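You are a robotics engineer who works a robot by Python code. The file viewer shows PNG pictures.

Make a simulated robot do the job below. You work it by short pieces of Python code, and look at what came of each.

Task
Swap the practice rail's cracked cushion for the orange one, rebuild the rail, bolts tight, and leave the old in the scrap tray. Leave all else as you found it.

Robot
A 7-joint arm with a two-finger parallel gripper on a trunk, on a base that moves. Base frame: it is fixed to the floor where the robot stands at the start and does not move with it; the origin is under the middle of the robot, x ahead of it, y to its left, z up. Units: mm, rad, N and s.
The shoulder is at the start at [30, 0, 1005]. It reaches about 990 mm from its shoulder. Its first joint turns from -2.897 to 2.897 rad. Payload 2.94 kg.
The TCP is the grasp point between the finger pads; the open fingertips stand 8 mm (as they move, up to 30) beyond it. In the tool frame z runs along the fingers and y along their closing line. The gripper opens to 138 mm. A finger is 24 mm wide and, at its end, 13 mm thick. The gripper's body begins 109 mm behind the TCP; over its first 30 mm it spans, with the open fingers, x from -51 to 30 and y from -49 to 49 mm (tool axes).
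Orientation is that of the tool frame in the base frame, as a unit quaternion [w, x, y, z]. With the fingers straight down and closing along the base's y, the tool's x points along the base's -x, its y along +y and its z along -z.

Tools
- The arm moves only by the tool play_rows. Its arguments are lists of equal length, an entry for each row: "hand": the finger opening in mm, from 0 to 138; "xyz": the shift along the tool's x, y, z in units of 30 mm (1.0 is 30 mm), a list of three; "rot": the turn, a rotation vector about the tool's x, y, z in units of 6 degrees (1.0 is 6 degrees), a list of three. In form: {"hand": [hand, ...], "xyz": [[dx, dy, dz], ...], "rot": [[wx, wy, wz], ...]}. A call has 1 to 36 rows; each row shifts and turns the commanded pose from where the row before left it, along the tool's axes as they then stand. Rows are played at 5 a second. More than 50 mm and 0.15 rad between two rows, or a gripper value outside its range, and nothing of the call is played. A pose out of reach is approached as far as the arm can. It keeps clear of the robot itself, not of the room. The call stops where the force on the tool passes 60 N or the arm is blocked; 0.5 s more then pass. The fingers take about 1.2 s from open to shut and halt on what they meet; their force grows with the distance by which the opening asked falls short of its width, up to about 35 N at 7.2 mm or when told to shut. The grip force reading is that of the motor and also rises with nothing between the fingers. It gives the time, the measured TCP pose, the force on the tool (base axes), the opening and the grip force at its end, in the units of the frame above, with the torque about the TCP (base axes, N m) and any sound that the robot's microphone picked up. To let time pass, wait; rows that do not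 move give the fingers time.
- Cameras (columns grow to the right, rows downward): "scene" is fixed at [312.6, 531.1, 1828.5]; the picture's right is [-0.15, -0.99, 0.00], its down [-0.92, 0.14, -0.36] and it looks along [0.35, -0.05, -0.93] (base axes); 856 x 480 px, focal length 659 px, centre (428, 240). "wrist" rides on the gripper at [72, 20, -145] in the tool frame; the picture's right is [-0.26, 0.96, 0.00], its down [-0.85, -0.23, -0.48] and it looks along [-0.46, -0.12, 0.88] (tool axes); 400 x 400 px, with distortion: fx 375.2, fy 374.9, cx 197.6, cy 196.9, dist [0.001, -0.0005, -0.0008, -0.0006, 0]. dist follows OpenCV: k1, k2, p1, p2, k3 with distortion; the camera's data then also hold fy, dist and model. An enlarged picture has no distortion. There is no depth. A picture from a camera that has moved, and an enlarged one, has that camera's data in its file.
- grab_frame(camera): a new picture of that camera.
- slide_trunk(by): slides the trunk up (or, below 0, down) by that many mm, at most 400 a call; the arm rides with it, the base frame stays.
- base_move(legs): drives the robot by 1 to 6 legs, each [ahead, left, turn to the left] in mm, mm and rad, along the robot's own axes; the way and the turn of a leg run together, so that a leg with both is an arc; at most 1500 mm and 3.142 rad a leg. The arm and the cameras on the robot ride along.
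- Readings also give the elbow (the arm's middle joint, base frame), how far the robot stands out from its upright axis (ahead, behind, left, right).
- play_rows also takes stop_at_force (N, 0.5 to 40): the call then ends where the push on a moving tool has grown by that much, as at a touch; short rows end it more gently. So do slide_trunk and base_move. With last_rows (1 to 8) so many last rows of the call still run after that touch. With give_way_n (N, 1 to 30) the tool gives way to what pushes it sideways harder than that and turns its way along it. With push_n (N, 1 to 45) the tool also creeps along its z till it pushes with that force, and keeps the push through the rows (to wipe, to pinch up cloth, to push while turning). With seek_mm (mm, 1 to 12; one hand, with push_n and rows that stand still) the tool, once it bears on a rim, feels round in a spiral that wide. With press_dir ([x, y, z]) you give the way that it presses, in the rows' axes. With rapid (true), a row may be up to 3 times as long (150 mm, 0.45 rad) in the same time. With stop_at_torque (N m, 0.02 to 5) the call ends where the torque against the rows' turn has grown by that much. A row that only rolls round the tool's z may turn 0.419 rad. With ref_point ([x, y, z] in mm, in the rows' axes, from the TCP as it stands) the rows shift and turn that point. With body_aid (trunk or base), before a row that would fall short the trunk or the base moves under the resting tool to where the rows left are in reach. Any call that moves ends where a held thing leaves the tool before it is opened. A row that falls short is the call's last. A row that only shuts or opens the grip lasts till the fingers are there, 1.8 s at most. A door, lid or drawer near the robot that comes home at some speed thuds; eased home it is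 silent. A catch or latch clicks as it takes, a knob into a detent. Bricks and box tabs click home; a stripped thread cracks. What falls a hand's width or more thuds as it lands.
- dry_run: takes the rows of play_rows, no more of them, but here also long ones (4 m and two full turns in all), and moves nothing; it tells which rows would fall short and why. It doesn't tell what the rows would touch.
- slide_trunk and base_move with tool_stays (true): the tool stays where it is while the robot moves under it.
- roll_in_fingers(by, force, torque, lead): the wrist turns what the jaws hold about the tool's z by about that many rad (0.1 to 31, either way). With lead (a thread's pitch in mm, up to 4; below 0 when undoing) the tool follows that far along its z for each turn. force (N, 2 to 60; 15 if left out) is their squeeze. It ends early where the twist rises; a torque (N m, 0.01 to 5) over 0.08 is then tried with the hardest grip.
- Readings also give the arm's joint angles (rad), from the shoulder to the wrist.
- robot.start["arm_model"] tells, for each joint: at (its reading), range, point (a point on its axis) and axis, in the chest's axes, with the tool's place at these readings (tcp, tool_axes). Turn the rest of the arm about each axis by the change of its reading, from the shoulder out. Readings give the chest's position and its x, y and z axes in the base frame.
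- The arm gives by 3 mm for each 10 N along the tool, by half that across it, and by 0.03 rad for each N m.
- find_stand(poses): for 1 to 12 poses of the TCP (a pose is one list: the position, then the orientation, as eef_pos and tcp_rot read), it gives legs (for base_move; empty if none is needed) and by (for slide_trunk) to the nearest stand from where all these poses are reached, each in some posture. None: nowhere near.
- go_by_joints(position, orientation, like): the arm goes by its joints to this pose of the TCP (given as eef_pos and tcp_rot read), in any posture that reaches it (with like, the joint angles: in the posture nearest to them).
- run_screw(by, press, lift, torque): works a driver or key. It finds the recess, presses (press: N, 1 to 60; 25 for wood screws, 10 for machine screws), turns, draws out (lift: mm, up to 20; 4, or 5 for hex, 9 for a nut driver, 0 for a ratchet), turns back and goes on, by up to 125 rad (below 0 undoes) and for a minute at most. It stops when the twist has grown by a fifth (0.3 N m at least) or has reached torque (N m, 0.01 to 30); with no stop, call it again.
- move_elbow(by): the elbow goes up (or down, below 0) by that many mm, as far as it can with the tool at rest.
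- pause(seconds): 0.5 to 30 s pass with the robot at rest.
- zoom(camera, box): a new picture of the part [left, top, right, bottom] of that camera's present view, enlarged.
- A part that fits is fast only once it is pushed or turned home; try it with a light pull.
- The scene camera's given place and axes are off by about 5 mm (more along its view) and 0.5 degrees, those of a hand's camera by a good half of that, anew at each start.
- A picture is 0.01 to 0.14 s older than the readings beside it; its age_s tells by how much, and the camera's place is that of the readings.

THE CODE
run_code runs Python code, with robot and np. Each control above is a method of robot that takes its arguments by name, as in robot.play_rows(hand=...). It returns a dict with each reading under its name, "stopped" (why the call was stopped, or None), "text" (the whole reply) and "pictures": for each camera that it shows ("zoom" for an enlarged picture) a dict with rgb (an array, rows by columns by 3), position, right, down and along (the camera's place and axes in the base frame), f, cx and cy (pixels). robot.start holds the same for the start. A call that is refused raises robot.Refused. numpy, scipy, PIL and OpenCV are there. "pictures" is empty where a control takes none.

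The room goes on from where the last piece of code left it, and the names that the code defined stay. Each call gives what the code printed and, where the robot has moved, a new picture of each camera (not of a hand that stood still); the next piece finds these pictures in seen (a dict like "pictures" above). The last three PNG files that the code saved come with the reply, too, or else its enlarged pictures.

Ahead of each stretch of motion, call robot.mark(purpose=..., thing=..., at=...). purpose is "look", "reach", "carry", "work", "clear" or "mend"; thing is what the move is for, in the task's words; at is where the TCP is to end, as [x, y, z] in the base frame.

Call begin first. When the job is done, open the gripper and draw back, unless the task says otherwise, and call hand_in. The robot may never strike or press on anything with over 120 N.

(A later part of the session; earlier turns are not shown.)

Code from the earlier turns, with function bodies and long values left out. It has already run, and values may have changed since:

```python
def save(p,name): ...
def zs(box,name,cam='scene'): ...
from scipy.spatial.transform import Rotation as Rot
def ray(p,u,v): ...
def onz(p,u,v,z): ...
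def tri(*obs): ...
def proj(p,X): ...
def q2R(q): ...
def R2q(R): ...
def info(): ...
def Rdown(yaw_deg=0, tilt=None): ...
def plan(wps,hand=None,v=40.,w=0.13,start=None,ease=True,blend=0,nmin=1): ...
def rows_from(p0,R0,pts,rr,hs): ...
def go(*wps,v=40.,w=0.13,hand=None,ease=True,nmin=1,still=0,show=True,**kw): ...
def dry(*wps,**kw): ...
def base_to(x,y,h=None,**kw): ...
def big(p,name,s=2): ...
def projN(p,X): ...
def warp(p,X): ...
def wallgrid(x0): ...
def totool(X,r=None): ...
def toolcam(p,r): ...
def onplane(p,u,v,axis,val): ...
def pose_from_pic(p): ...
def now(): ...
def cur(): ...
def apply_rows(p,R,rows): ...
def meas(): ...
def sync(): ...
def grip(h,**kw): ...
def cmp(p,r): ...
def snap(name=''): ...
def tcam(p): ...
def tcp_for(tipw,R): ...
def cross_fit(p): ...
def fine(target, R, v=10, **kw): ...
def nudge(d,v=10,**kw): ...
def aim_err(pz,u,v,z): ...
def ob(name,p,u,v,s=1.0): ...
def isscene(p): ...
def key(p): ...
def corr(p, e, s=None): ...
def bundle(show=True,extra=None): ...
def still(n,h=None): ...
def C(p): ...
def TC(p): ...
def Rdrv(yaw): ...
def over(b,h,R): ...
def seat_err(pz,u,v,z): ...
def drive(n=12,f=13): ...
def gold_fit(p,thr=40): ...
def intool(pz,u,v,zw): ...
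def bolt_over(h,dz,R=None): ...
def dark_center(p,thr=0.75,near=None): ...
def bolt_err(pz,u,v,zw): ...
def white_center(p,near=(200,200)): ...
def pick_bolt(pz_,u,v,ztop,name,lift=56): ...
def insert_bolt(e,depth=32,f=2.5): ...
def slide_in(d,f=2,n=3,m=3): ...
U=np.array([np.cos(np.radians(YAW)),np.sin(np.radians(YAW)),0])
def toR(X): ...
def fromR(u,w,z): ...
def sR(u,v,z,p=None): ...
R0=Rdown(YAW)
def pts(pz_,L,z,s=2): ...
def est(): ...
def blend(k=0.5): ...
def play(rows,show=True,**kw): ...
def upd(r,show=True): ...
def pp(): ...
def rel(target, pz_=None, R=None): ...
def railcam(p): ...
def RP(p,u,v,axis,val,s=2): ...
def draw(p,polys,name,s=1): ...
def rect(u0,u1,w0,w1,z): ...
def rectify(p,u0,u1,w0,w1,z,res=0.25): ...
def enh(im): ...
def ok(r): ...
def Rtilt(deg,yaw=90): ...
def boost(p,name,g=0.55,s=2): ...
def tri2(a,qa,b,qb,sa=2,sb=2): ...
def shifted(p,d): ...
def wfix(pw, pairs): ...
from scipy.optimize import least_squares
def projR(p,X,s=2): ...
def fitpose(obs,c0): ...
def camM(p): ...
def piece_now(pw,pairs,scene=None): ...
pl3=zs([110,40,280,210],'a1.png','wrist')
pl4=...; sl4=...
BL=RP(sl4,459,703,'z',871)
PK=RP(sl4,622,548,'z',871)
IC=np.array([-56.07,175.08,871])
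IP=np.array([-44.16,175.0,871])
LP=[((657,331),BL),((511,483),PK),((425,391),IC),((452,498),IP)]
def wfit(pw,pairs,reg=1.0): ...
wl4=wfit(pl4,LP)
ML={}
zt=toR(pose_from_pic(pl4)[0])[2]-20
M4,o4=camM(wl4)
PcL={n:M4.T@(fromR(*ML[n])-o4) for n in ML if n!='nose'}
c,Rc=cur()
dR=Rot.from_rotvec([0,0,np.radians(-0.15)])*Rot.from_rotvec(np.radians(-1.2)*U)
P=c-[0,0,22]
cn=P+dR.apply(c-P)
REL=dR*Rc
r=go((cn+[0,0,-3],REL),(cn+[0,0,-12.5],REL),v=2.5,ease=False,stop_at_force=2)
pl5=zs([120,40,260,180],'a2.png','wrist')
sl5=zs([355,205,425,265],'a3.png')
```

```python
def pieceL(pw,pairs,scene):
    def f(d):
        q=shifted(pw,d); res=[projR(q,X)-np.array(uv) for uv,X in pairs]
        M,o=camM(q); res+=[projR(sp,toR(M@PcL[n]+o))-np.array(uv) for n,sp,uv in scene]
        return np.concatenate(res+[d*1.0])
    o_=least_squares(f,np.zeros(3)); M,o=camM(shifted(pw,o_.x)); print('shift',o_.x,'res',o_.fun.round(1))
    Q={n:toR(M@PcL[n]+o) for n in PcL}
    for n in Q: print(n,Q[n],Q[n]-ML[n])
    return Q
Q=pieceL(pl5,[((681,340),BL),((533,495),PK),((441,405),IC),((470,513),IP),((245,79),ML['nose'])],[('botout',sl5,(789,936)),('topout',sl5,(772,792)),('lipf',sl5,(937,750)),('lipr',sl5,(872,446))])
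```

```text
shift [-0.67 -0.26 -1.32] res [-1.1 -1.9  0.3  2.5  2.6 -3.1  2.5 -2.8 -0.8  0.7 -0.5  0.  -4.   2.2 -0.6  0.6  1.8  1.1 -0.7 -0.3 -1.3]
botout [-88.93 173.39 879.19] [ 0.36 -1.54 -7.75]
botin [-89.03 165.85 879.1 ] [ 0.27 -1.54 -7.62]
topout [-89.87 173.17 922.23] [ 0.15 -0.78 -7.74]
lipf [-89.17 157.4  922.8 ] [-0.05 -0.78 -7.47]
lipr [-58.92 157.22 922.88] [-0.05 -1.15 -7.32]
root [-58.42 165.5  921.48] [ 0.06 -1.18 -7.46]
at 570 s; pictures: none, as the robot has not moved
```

```python
c,Rc=cur(); cr=toR(c); print(cr)
REL=Rot.from_rotvec([0,0,np.radians(0.15)])*Rc
r=go((fromR(cr[0],cr[1]+0.8,cr[2]-1),REL),(fromR(cr[0],cr[1]+0.8,cr[2]-5.5),REL),v=1.5,ease=False,stop_at_force=3); ok(r); pp()
pl6=zs([120,40,260,180],'a2.png','wrist'); boost(pl6,'a2.png',0.6)
sl6=zs([355,205,425,265],'a3.png'); boost(sl6,'a3.png',0.5)
```

```text
[-43.6  170.26 945.69]
t 571.3 rail [-41.5 171.5 939.6] F [-0.2  0.1 -0.2] Tq [0.   0.02 0.02] w 8.1 gf 34.9 
  cam rail [-43.42 171.95 939.77] z [0.0049, -0.0182, -0.9998] yaw 3.51 | err [ 0.12  0.9  -0.43] [0.0027, -0.0036, -0.0047]
at 571 s; pictures: scene, wrist, a2.png, a3.png
```

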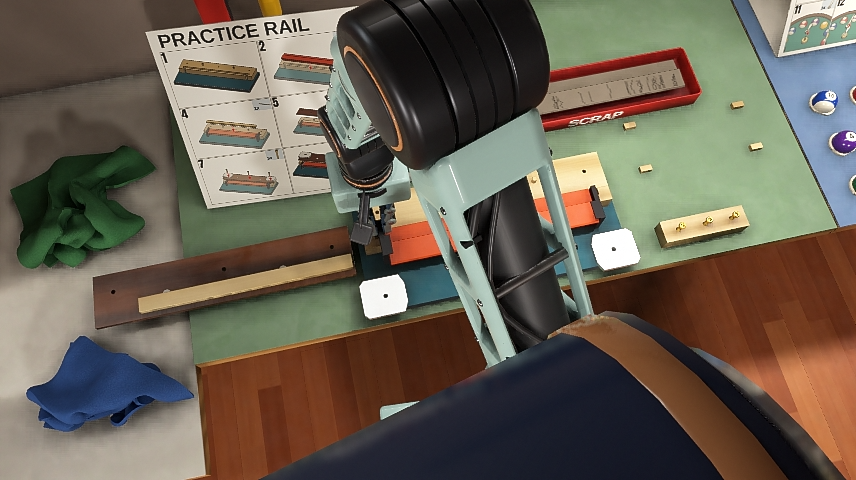

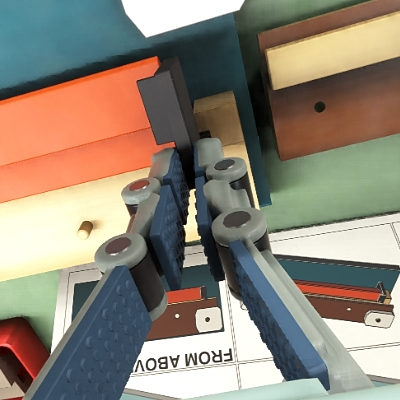

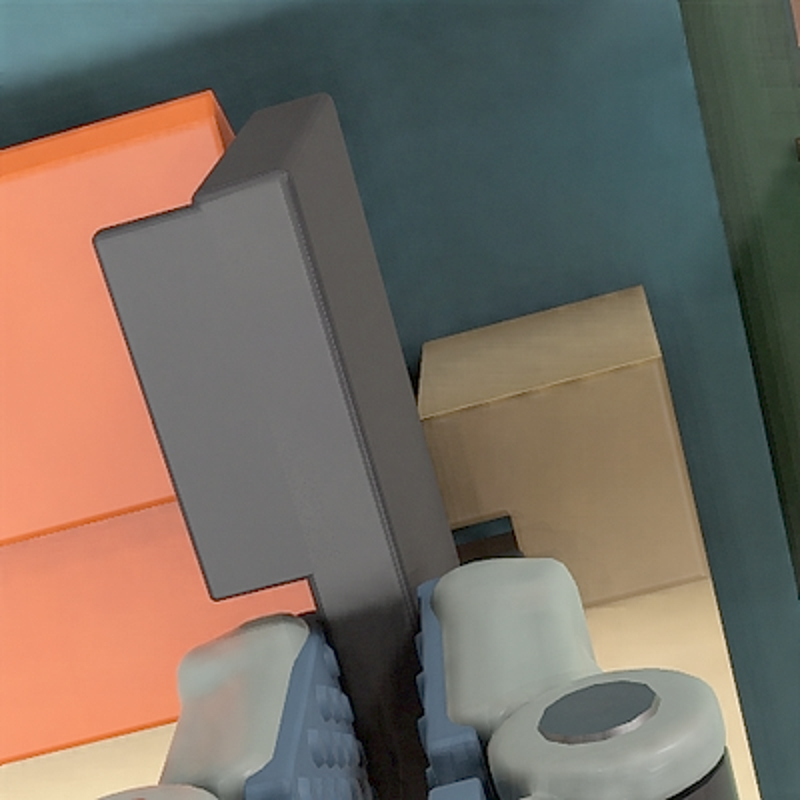

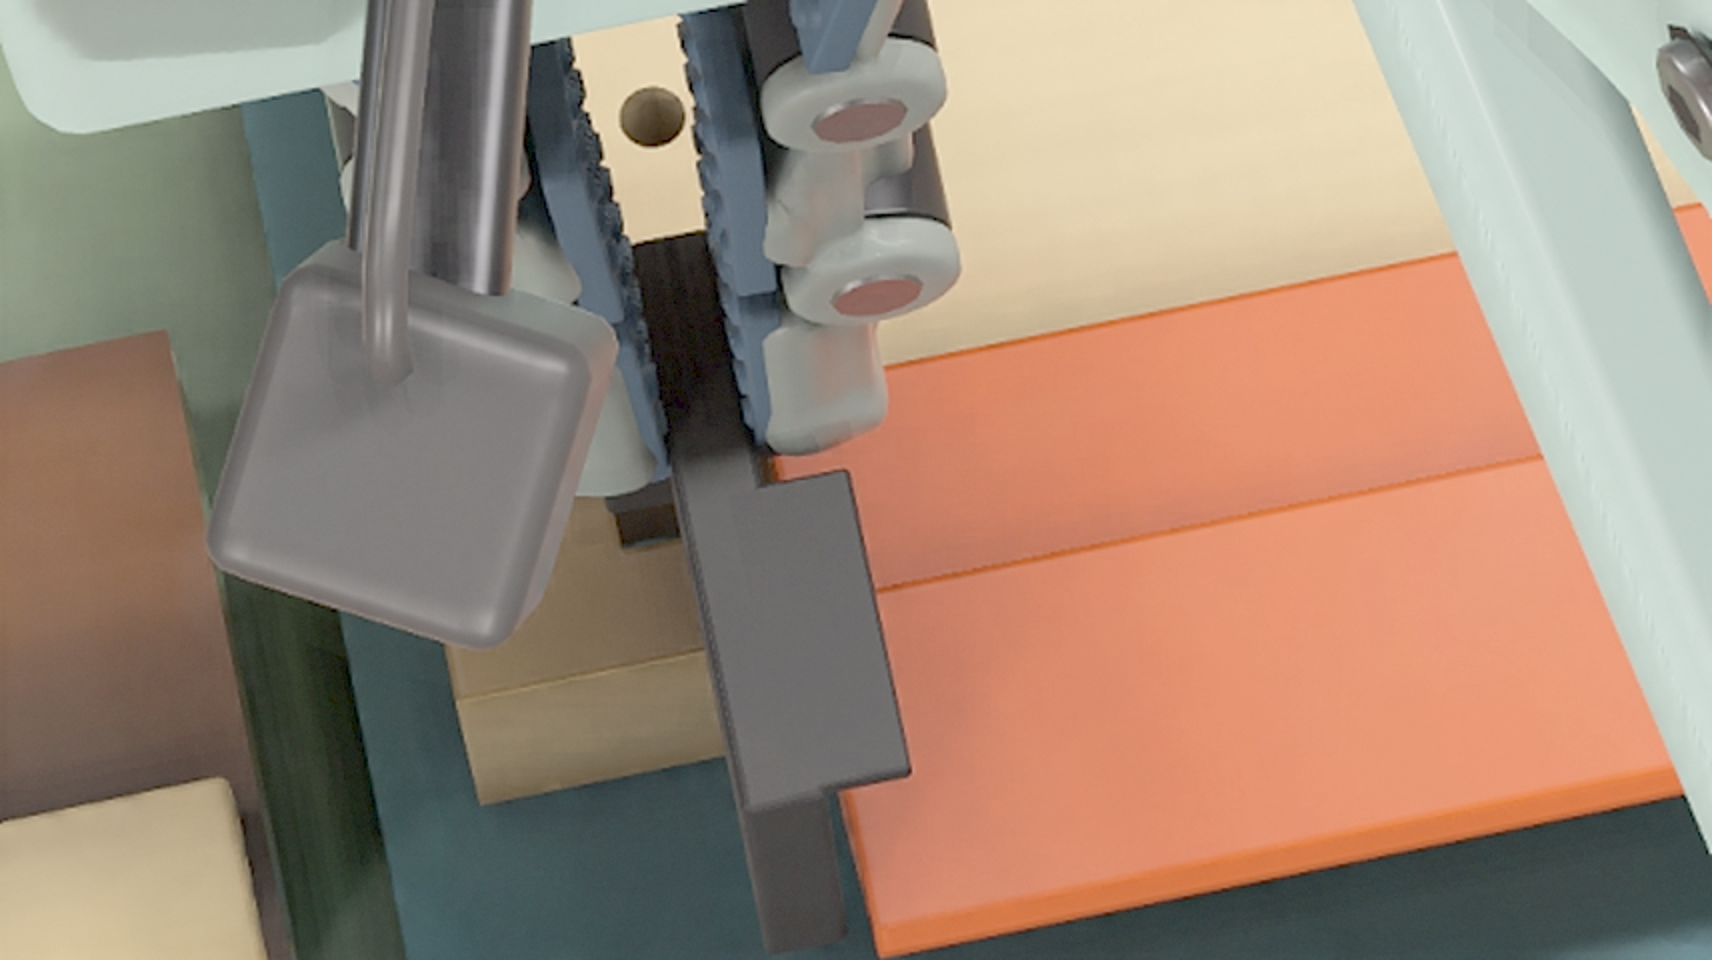

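```python
Q=pieceL(pl6,[((662,356),BL),((511,515),PK),((211,90),ML['nose'])],[('botout',sl6,(766,956)),('botin',sl6,(846,938)),('topout',sl6,(748,816)),('lipf',sl6,(913,773)),('lipr',sl6,(848,469))])
print(toR(cur()[0])); info()
```

```text
shift [ 0.66 -0.52 -1.7 ] res [-1.3 -1.1  0.   2.2  1.4 -0.4  1.4 -0.7 -0.7  2.6 -2.6 -1.1 -0.3 -1.9  2.1  0.4  0.7 -0.5 -1.7]
botout [-88.34 175.66 873.13] [  0.95   0.72 -13.81]
botin [-88.43 168.11 873.05] [  0.88   0.72 -13.67]
topout [-89.25 175.49 916.17] [  0.77   1.54 -13.8 ]
lipf [-88.52 159.73 916.76] [  0.61   1.54 -13.5 ]
lipr [-58.27 159.61 916.82] [  0.61   1.24 -13.38]
root [-57.78 167.89 915.41] [  0.7    1.21 -13.54]
[-43.6  171.06 940.19]
joint angles [-0.443, 0.536, -0.045, 2.213, 0.01, 0.398, 0.319]
elbow [525.5, 487.8, 1523.6]
trunk travel left (down, up) [-450.0, 4.0]
robot x, y, heading [300.6, 403.0, -0.018]
stands out [431.0, 283.0, 283.0, 283.0]
chest position [299.7, 400.2, 1229.1]
at 571 s; pictures: none, as the robot has not moved
```

```python
c,Rc=cur(); cr=toR(c)
r=go((fromR(cr[0]-0.3,cr[1]-0.4,cr[2]-0.4),REL),v=1.5,ease=False,still=1); ok(r); pp()
pl7=zs([120,40,260,180],'a2.png','wrist'); boost(pl7,'a2.png',0.6)
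sl7=zs([355,205,425,265],'a3.png'); boost(sl7,'a3.png',0.5)
```

```text
t 572.0 rail [-42.8 170.9 939.2] F [-0.2  0.4 -0.5] Tq [-0.02 -0.05 -0.01] w 8.1 gf 34.7 
  cam rail [-42.84 171.68 939.12] z [0.0034, -0.016, -0.9999] yaw 3.55 | err [ 0.99  1.08 -0.67] [0.0049, -0.0021, -0.0041]
at 572 s; pictures: scene, wrist, a2.png, a3.png
```

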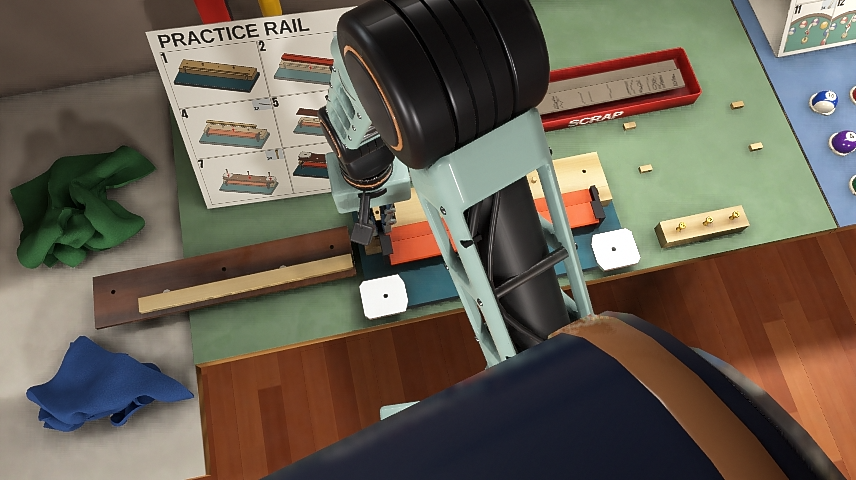

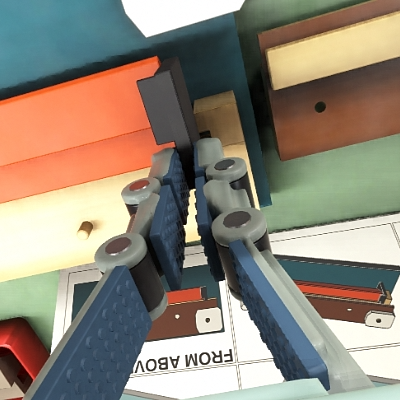

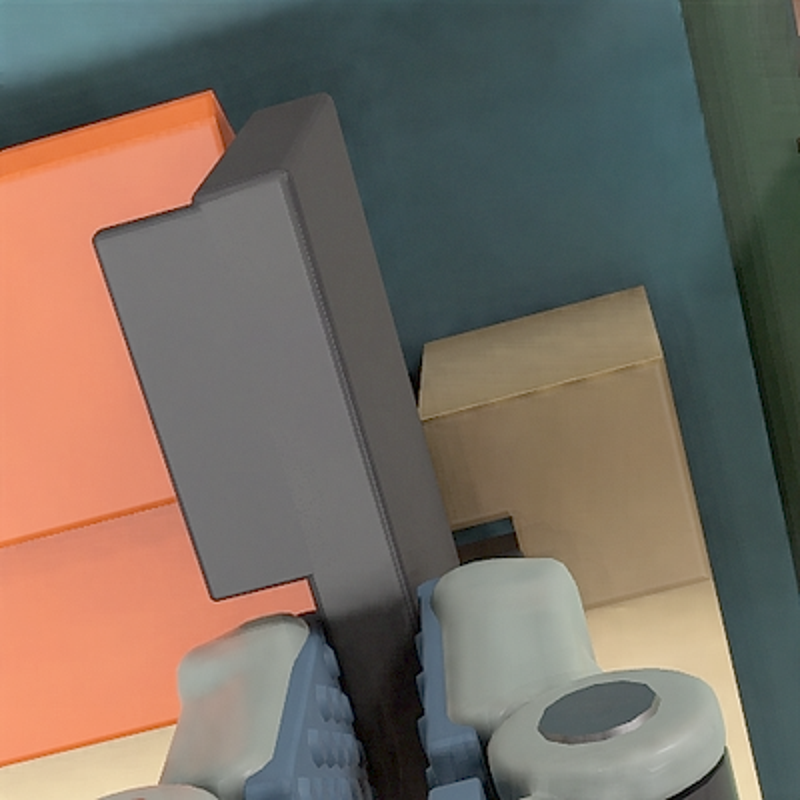

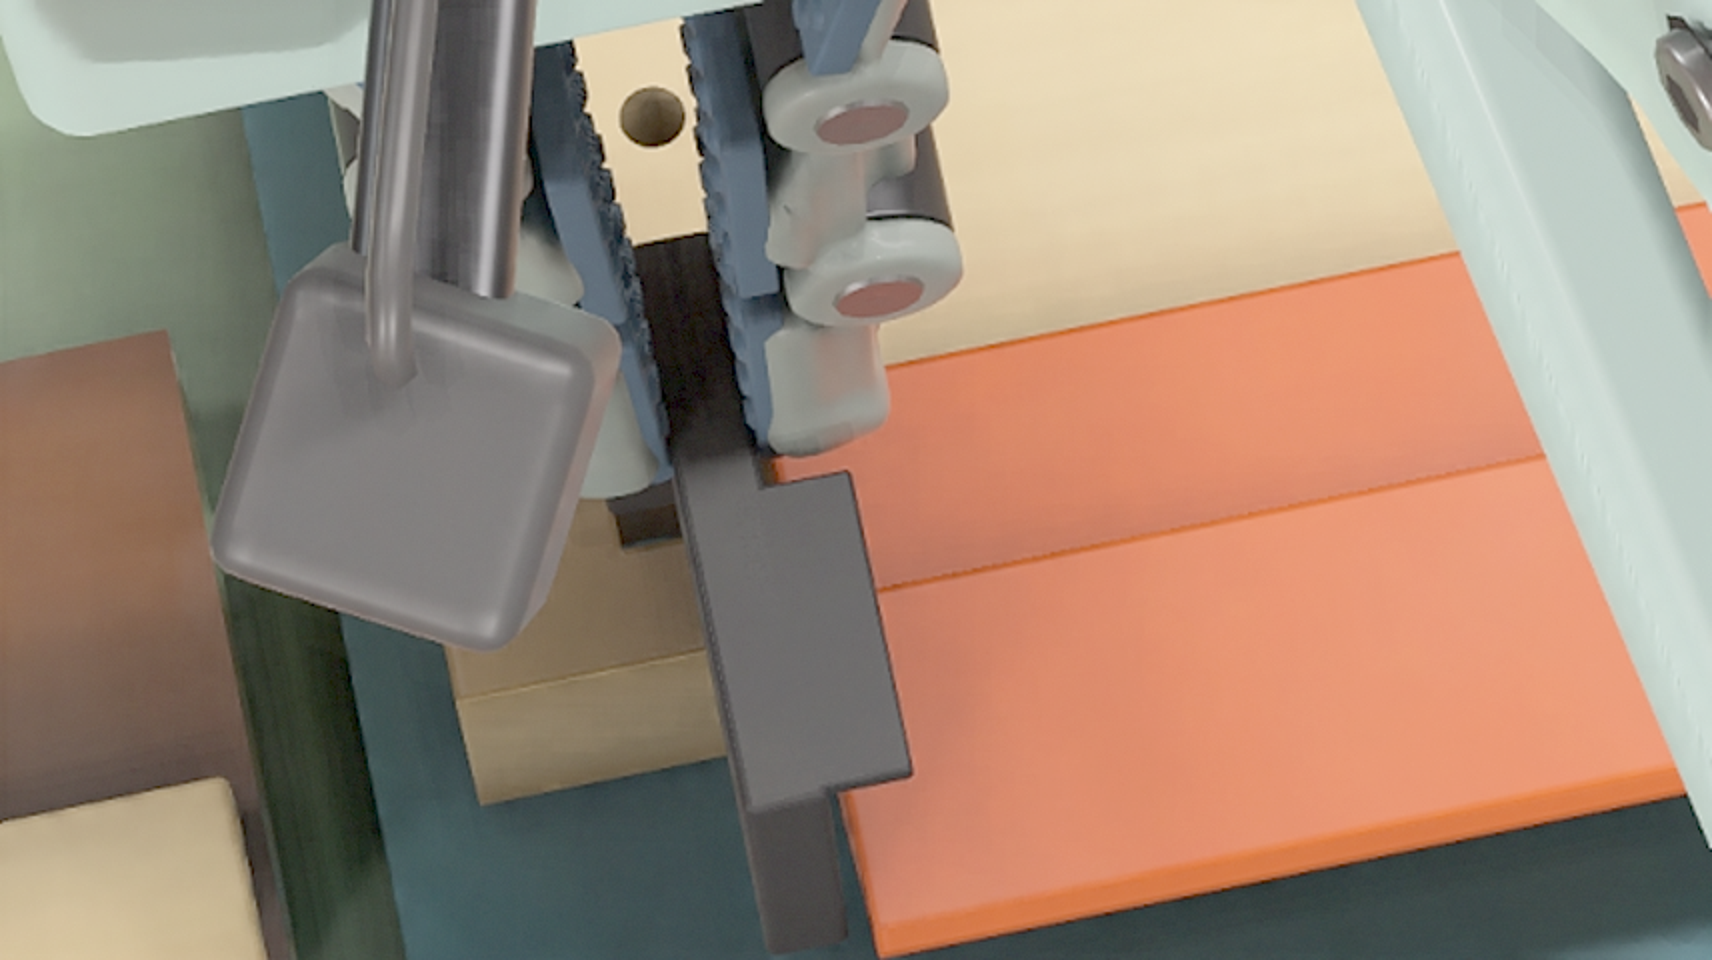

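```python
c,Rc=cur(); cr=toR(c)
r=go((fromR(cr[0]-0.5,cr[1]-0.8,cr[2]),REL),v=1.5,ease=False,still=1); ok(r); pp()
pl7=zs([120,40,260,180],'a2.png','wrist'); boost(pl7,'a2.png',0.6)
sl7=zs([355,205,425,265],'a3.png'); boost(sl7,'a3.png',0.5)
```

```text
t 572.6 rail [-42.7 169.5 939.4] F [-0.4 -1.3 -0.3] Tq [ 0.   -0.03 -0.01] w 8.1 gf 35.4 
  cam rail [-44.91 169.77 938.39] z [0.004, -0.0175, -0.9998] yaw 3.46 | err [-0.5  -0.12 -1.4 ] [0.0034, -0.0027, -0.0057]
at 573 s; pictures: scene, wrist, a2.png, a3.png
```

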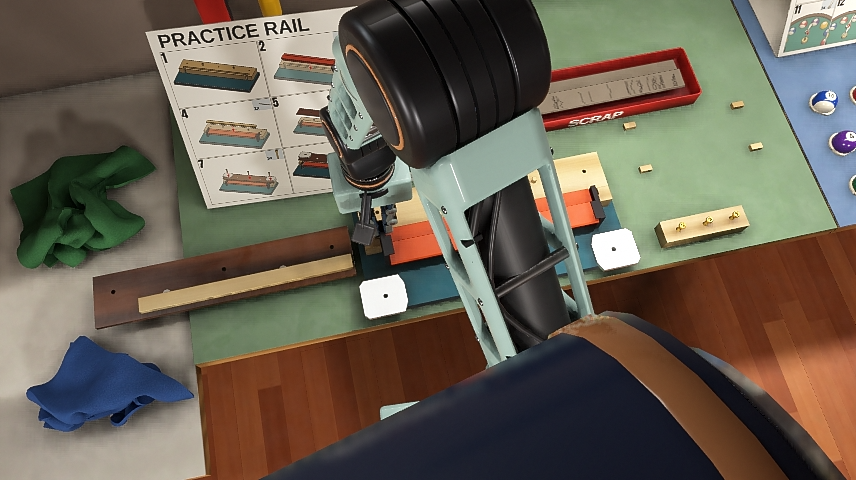

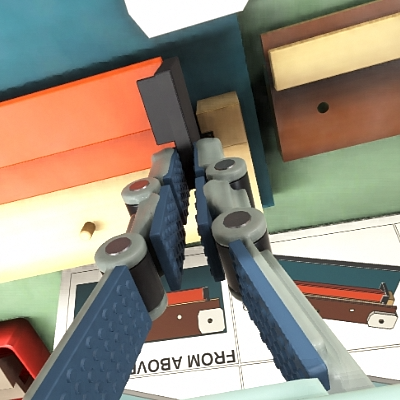

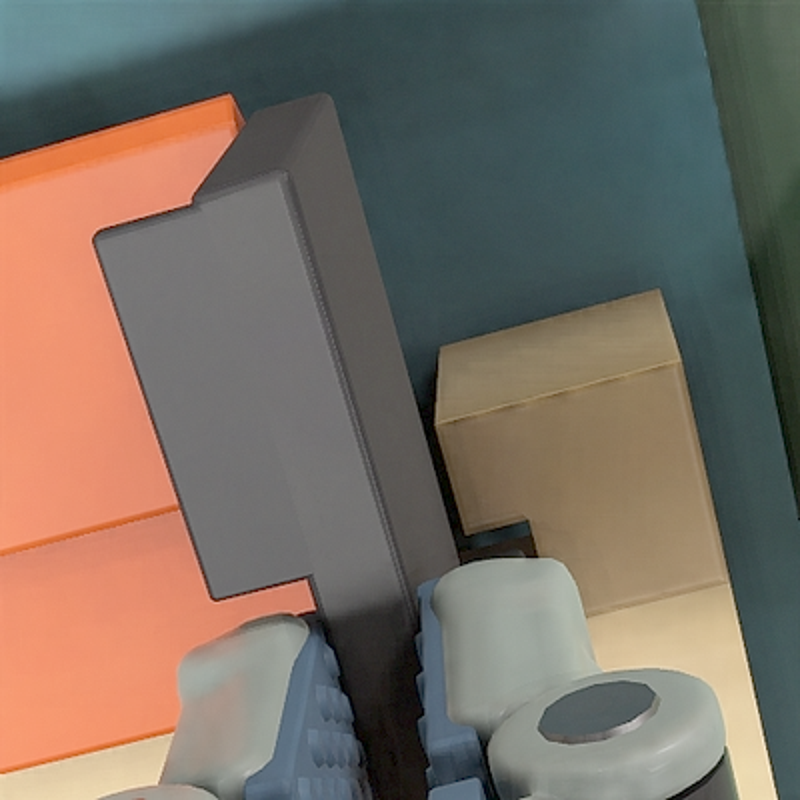

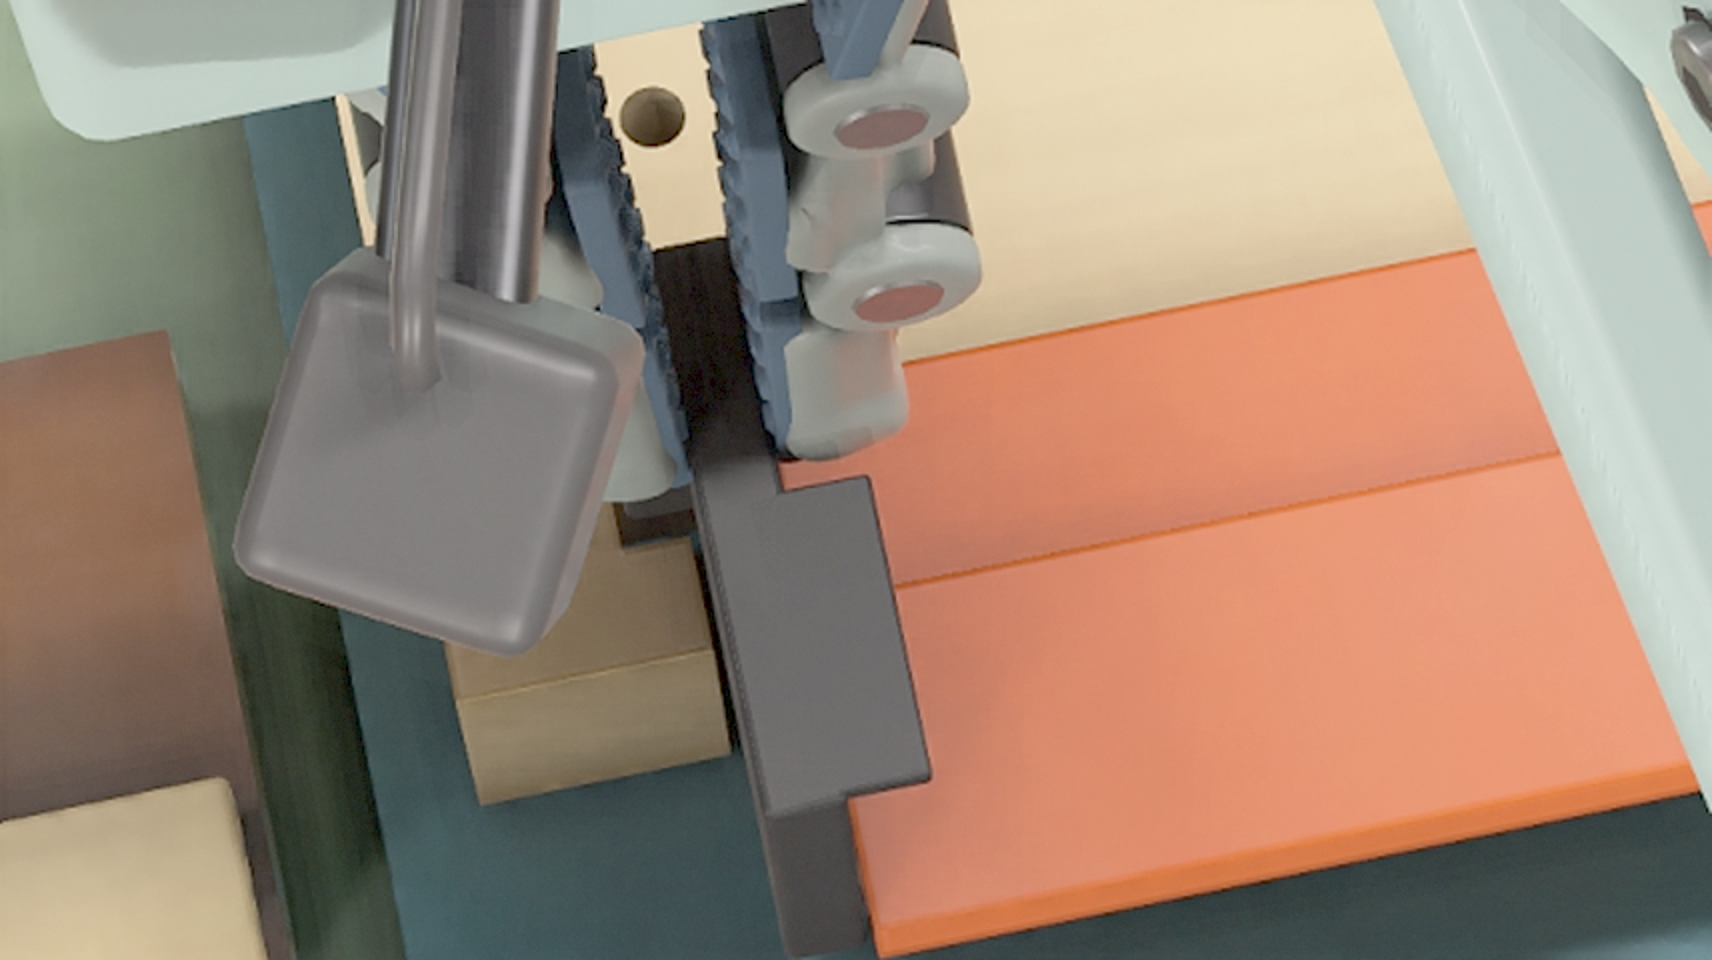

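```python
Q=pieceL(pl7,[((680,360),BL),((528,519),PK),((435,425),IC),((464,535),IP),((231,93),ML['nose'])],[('botout',sl7,(785,961)),('topout',sl7,(767,820)),('lipf',sl7,(933,778)),('lipr',sl7,(868,475))])
```

```text
shift [ 1.47  0.02 -1.04] res [-1.3 -1.1  0.1  2.6  1.  -1.2  1.7 -0.6 -0.6  0.7  0.8 -0.  -2.1  0.5 -0.9 -1.1  1.6  0.3  1.5  0.  -1. ]
botout [-89.04 174.04 872.45] [  0.25  -0.89 -14.49]
botin [-89.13 166.5  872.36] [  0.17  -0.89 -14.35]
topout [-89.91 173.85 915.49] [  0.11  -0.11 -14.48]
lipf [-89.19 158.08 916.07] [ -0.07  -0.11 -14.2 ]
lipr [-58.95 157.93 916.11] [ -0.07  -0.44 -14.09]
root [-58.45 166.21 914.7 ] [  0.03  -0.47 -14.24]
at 573 s; pictures: none, as the robot has not moved
```

```python
c,Rc=cur(); cr=toR(c)
r=go((fromR(cr[0],cr[1]+0.05,cr[2]-4.5),REL),v=1.2,ease=False,stop_at_force=2.5); ok(r); pp()
pl8=zs([120,40,260,180],'a2.png','wrist'); boost(pl8,'a2.png',0.6)
```

```text
t 573.7 rail [-43.4 168.5 934. ] F [ 0.9  0.4 -0.3] Tq [ 0.02  0.   -0.03] w 8.1 gf 34.7 
  cam rail [-42.57 168.17 933.19] z [0.0028, -0.0168, -0.9999] yaw 3.50 | err [ 1.94 -1.61 -2.1 ] [0.0041, -0.0015, -0.005]
at 574 s; pictures: scene, wrist, a2.png
```

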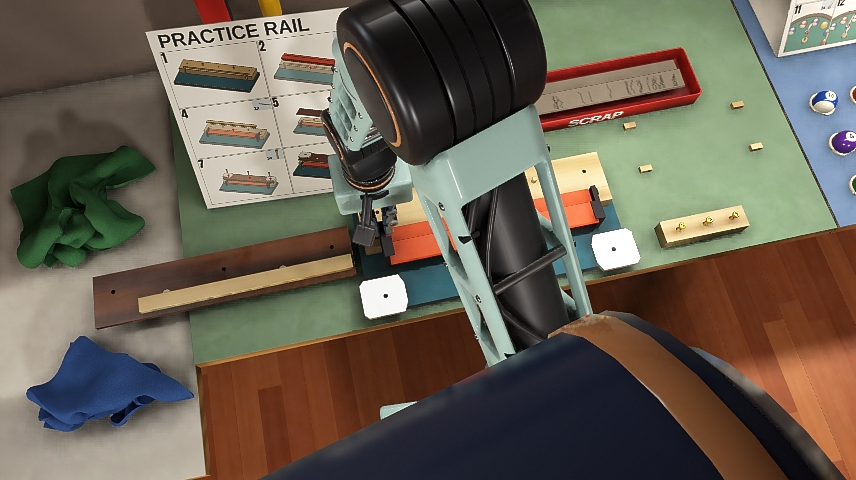

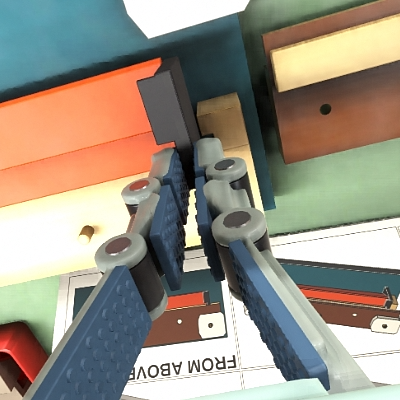

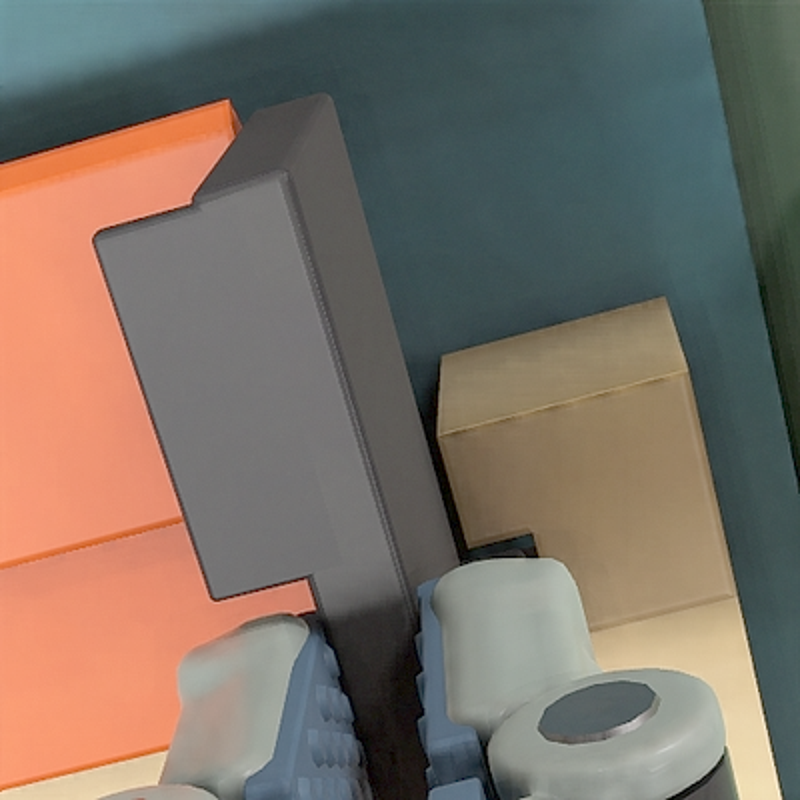

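```python
c,Rc=cur(); cr=toR(c)
r=go((fromR(cr[0],cr[1]+0.2,906.5),REL),v=3,ease=False,stop_at_force=3); ok(r); pp()
pl9=zs([120,40,260,180],'a2.png','wrist'); boost(pl9,'a2.png',0.6)
sl9=zs([355,212,425,272],'a3.png'); boost(sl9,'a3.png',0.5)
```

```text
t 575.8 rail [-44.8 169.4 917.7] F [ 0.8  0.9 -0.8] Tq [ 0.02 -0.04 -0.02] w 8.1 gf 35.0 stopped in row 8: the force on the tool changed by as much as was asked
!!! stopped in row 8: the force on the tool changed by as much as was asked; the commanded pose now lies on the row's line, as far along as the tool got
  cam rail [-44.51 169.2  918.42] z [0.0103, -0.0159, -0.9998] yaw 3.55 | err [-0.06 -0.84  0.36] [0.005, -0.009, -0.0041]
at 576 s; pictures: scene, wrist, a2.png, a3.png
```

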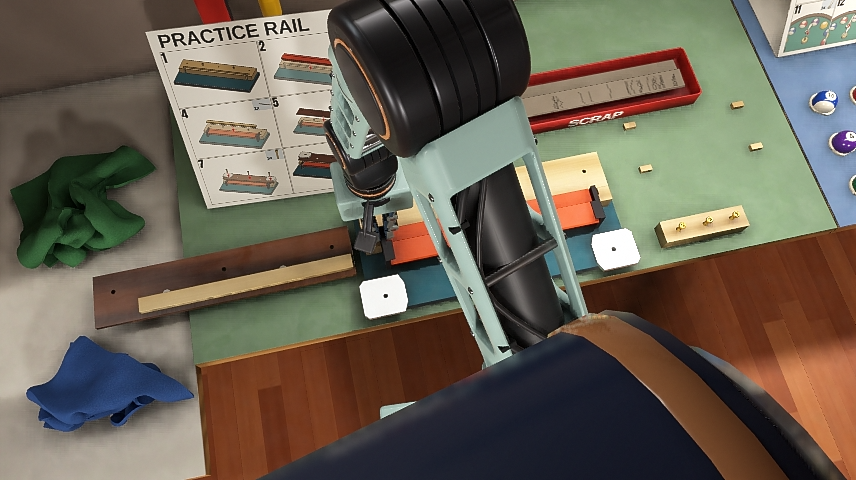

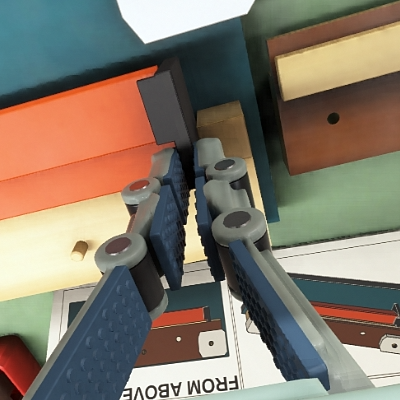

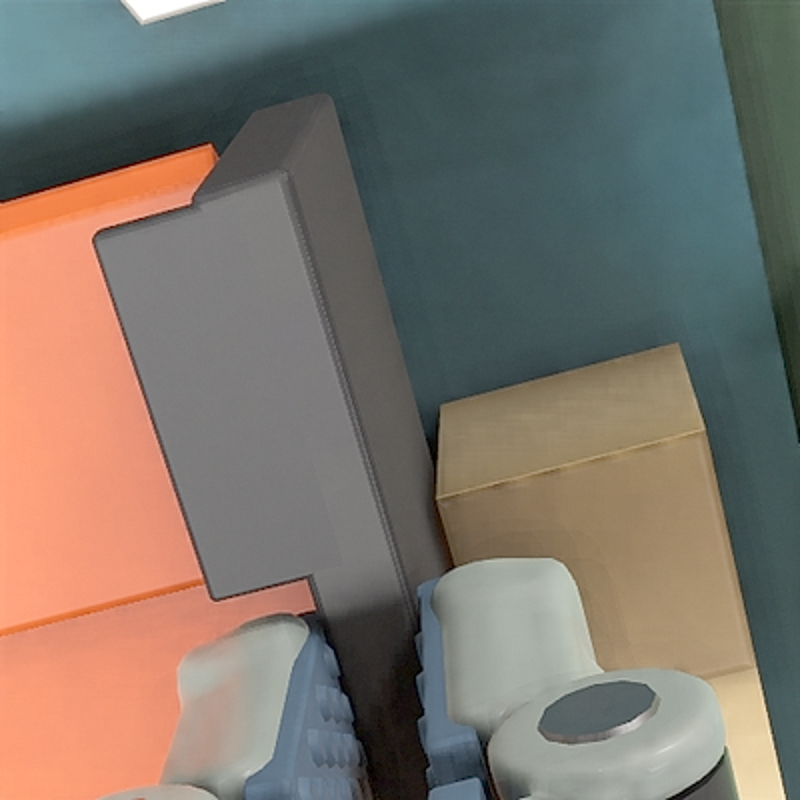

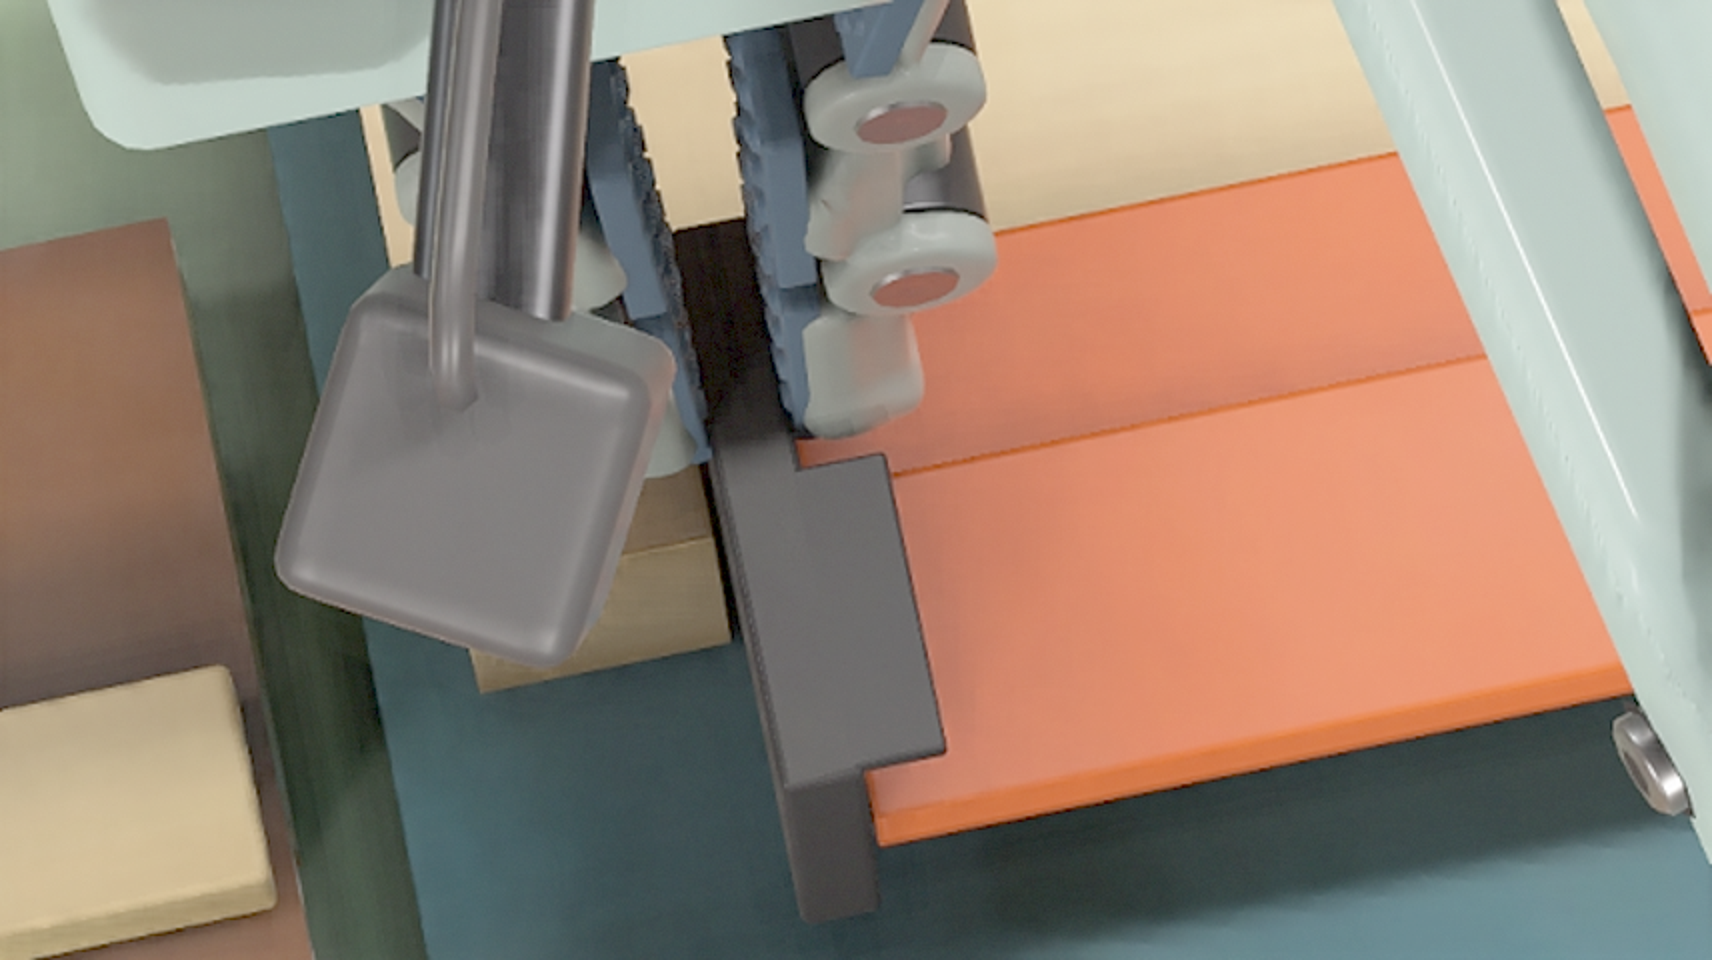

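```python
c,Rc=cur(); cr=toR(c); print(cr)
r=go((fromR(cr[0]+0.5,cr[1]+0.2,cr[2]-1),REL),(fromR(cr[0]+0.5,cr[1]+0.2,907),REL),v=2.5,ease=False,stop_at_force=5); ok(r); pp()
pl9=zs([120,40,260,180],'a2.png','wrist'); boost(pl9,'a2.png',0.6)
sl9=zs([355,212,425,272],'a3.png'); boost(sl9,'a3.png',0.5)
```

```text
[-44.4  170.03 918.07]
t 577.1 rail [-43.2 171.  910. ] F [ 1.7 -0.8  0.5] Tq [ 0.02 -0.06  0.02] w 8.1 gf 35.0 
  cam rail [-43.38 169.43 907.98] z [0.0037, -0.0229, -0.9997] yaw 3.41 | err [ 0.57 -0.77  0.98] [-0.002, -0.0025, -0.0065]
at 577 s; pictures: scene, wrist, a2.png, a3.png
```

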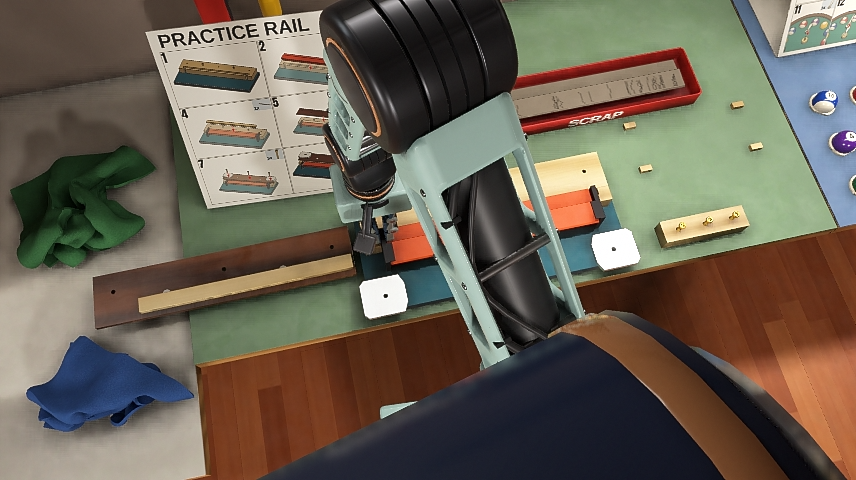

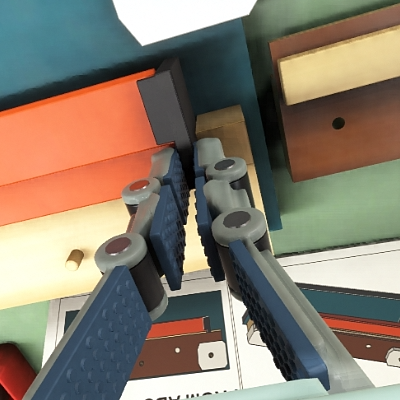

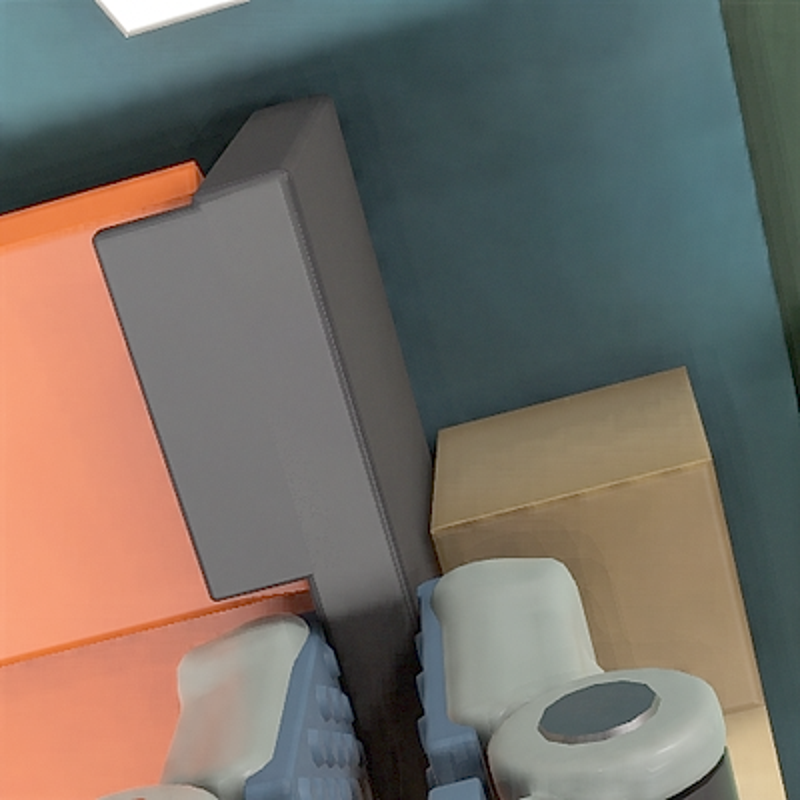

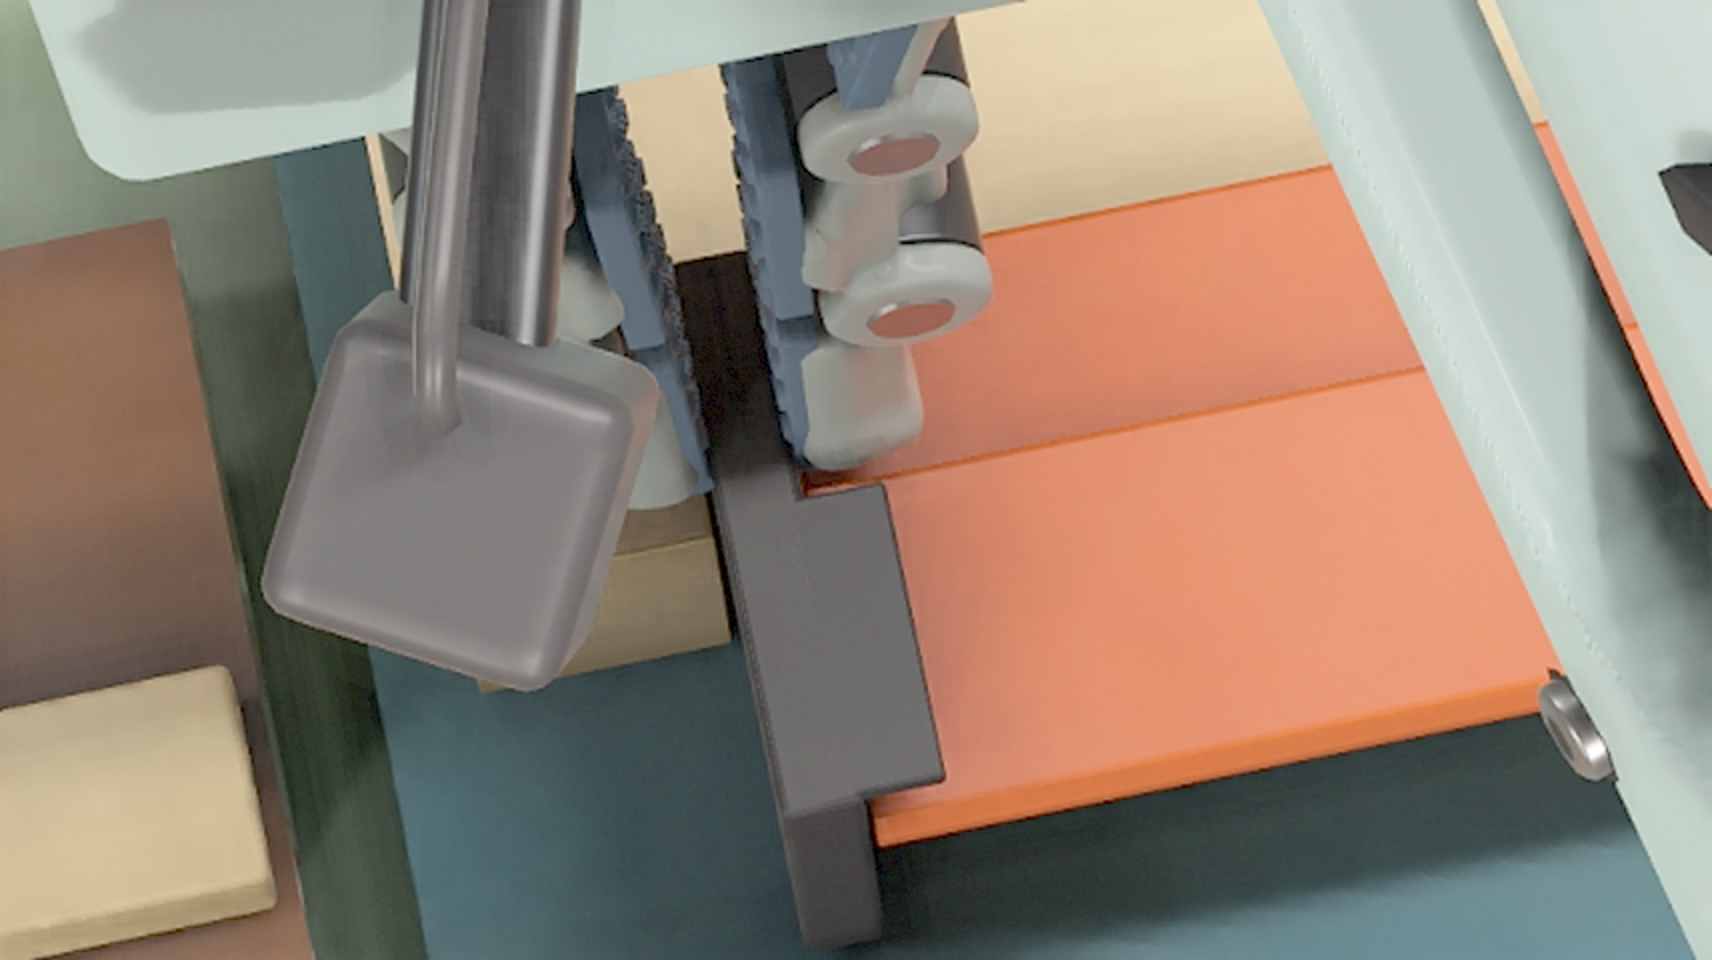

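```python
robot.mark(purpose='clear',thing='left end piece',at=fromR(-42,170,925).tolist())
r=play(dict(hand=[7,11,15,18],xyz=[[0,0,0]]*4,rot=[[0,0,0]]*4)); ok(r)
c,Rc=cur(); cr=toR(c)
r=go((fromR(cr[0]+2,cr[1],cr[2]+16),REL,22),v=8); ok(r)
pl10=zs([120,40,260,180],'a2.png','wrist'); boost(pl10,'a2.png',0.6)
sl10=zs([355,212,425,272],'a3.png'); boost(sl10,'a3.png',0.5)
```

```text
t 578.4 rail [-44.7 169.7 908.4] F [-0.1  0.   0.3] Tq [-0.06  0.   -0.01] w 17.4 gf 0.1 mean force: [0.66, -0.04, 0.2]
t 579.6 rail [-41.7 169.3 921.3] F [0.1 0.5 0.1] Tq [0.02 0.01 0.  ] w 21.7 gf 0.0
at 580 s; pictures: scene, wrist, a2.png, a3.png
```

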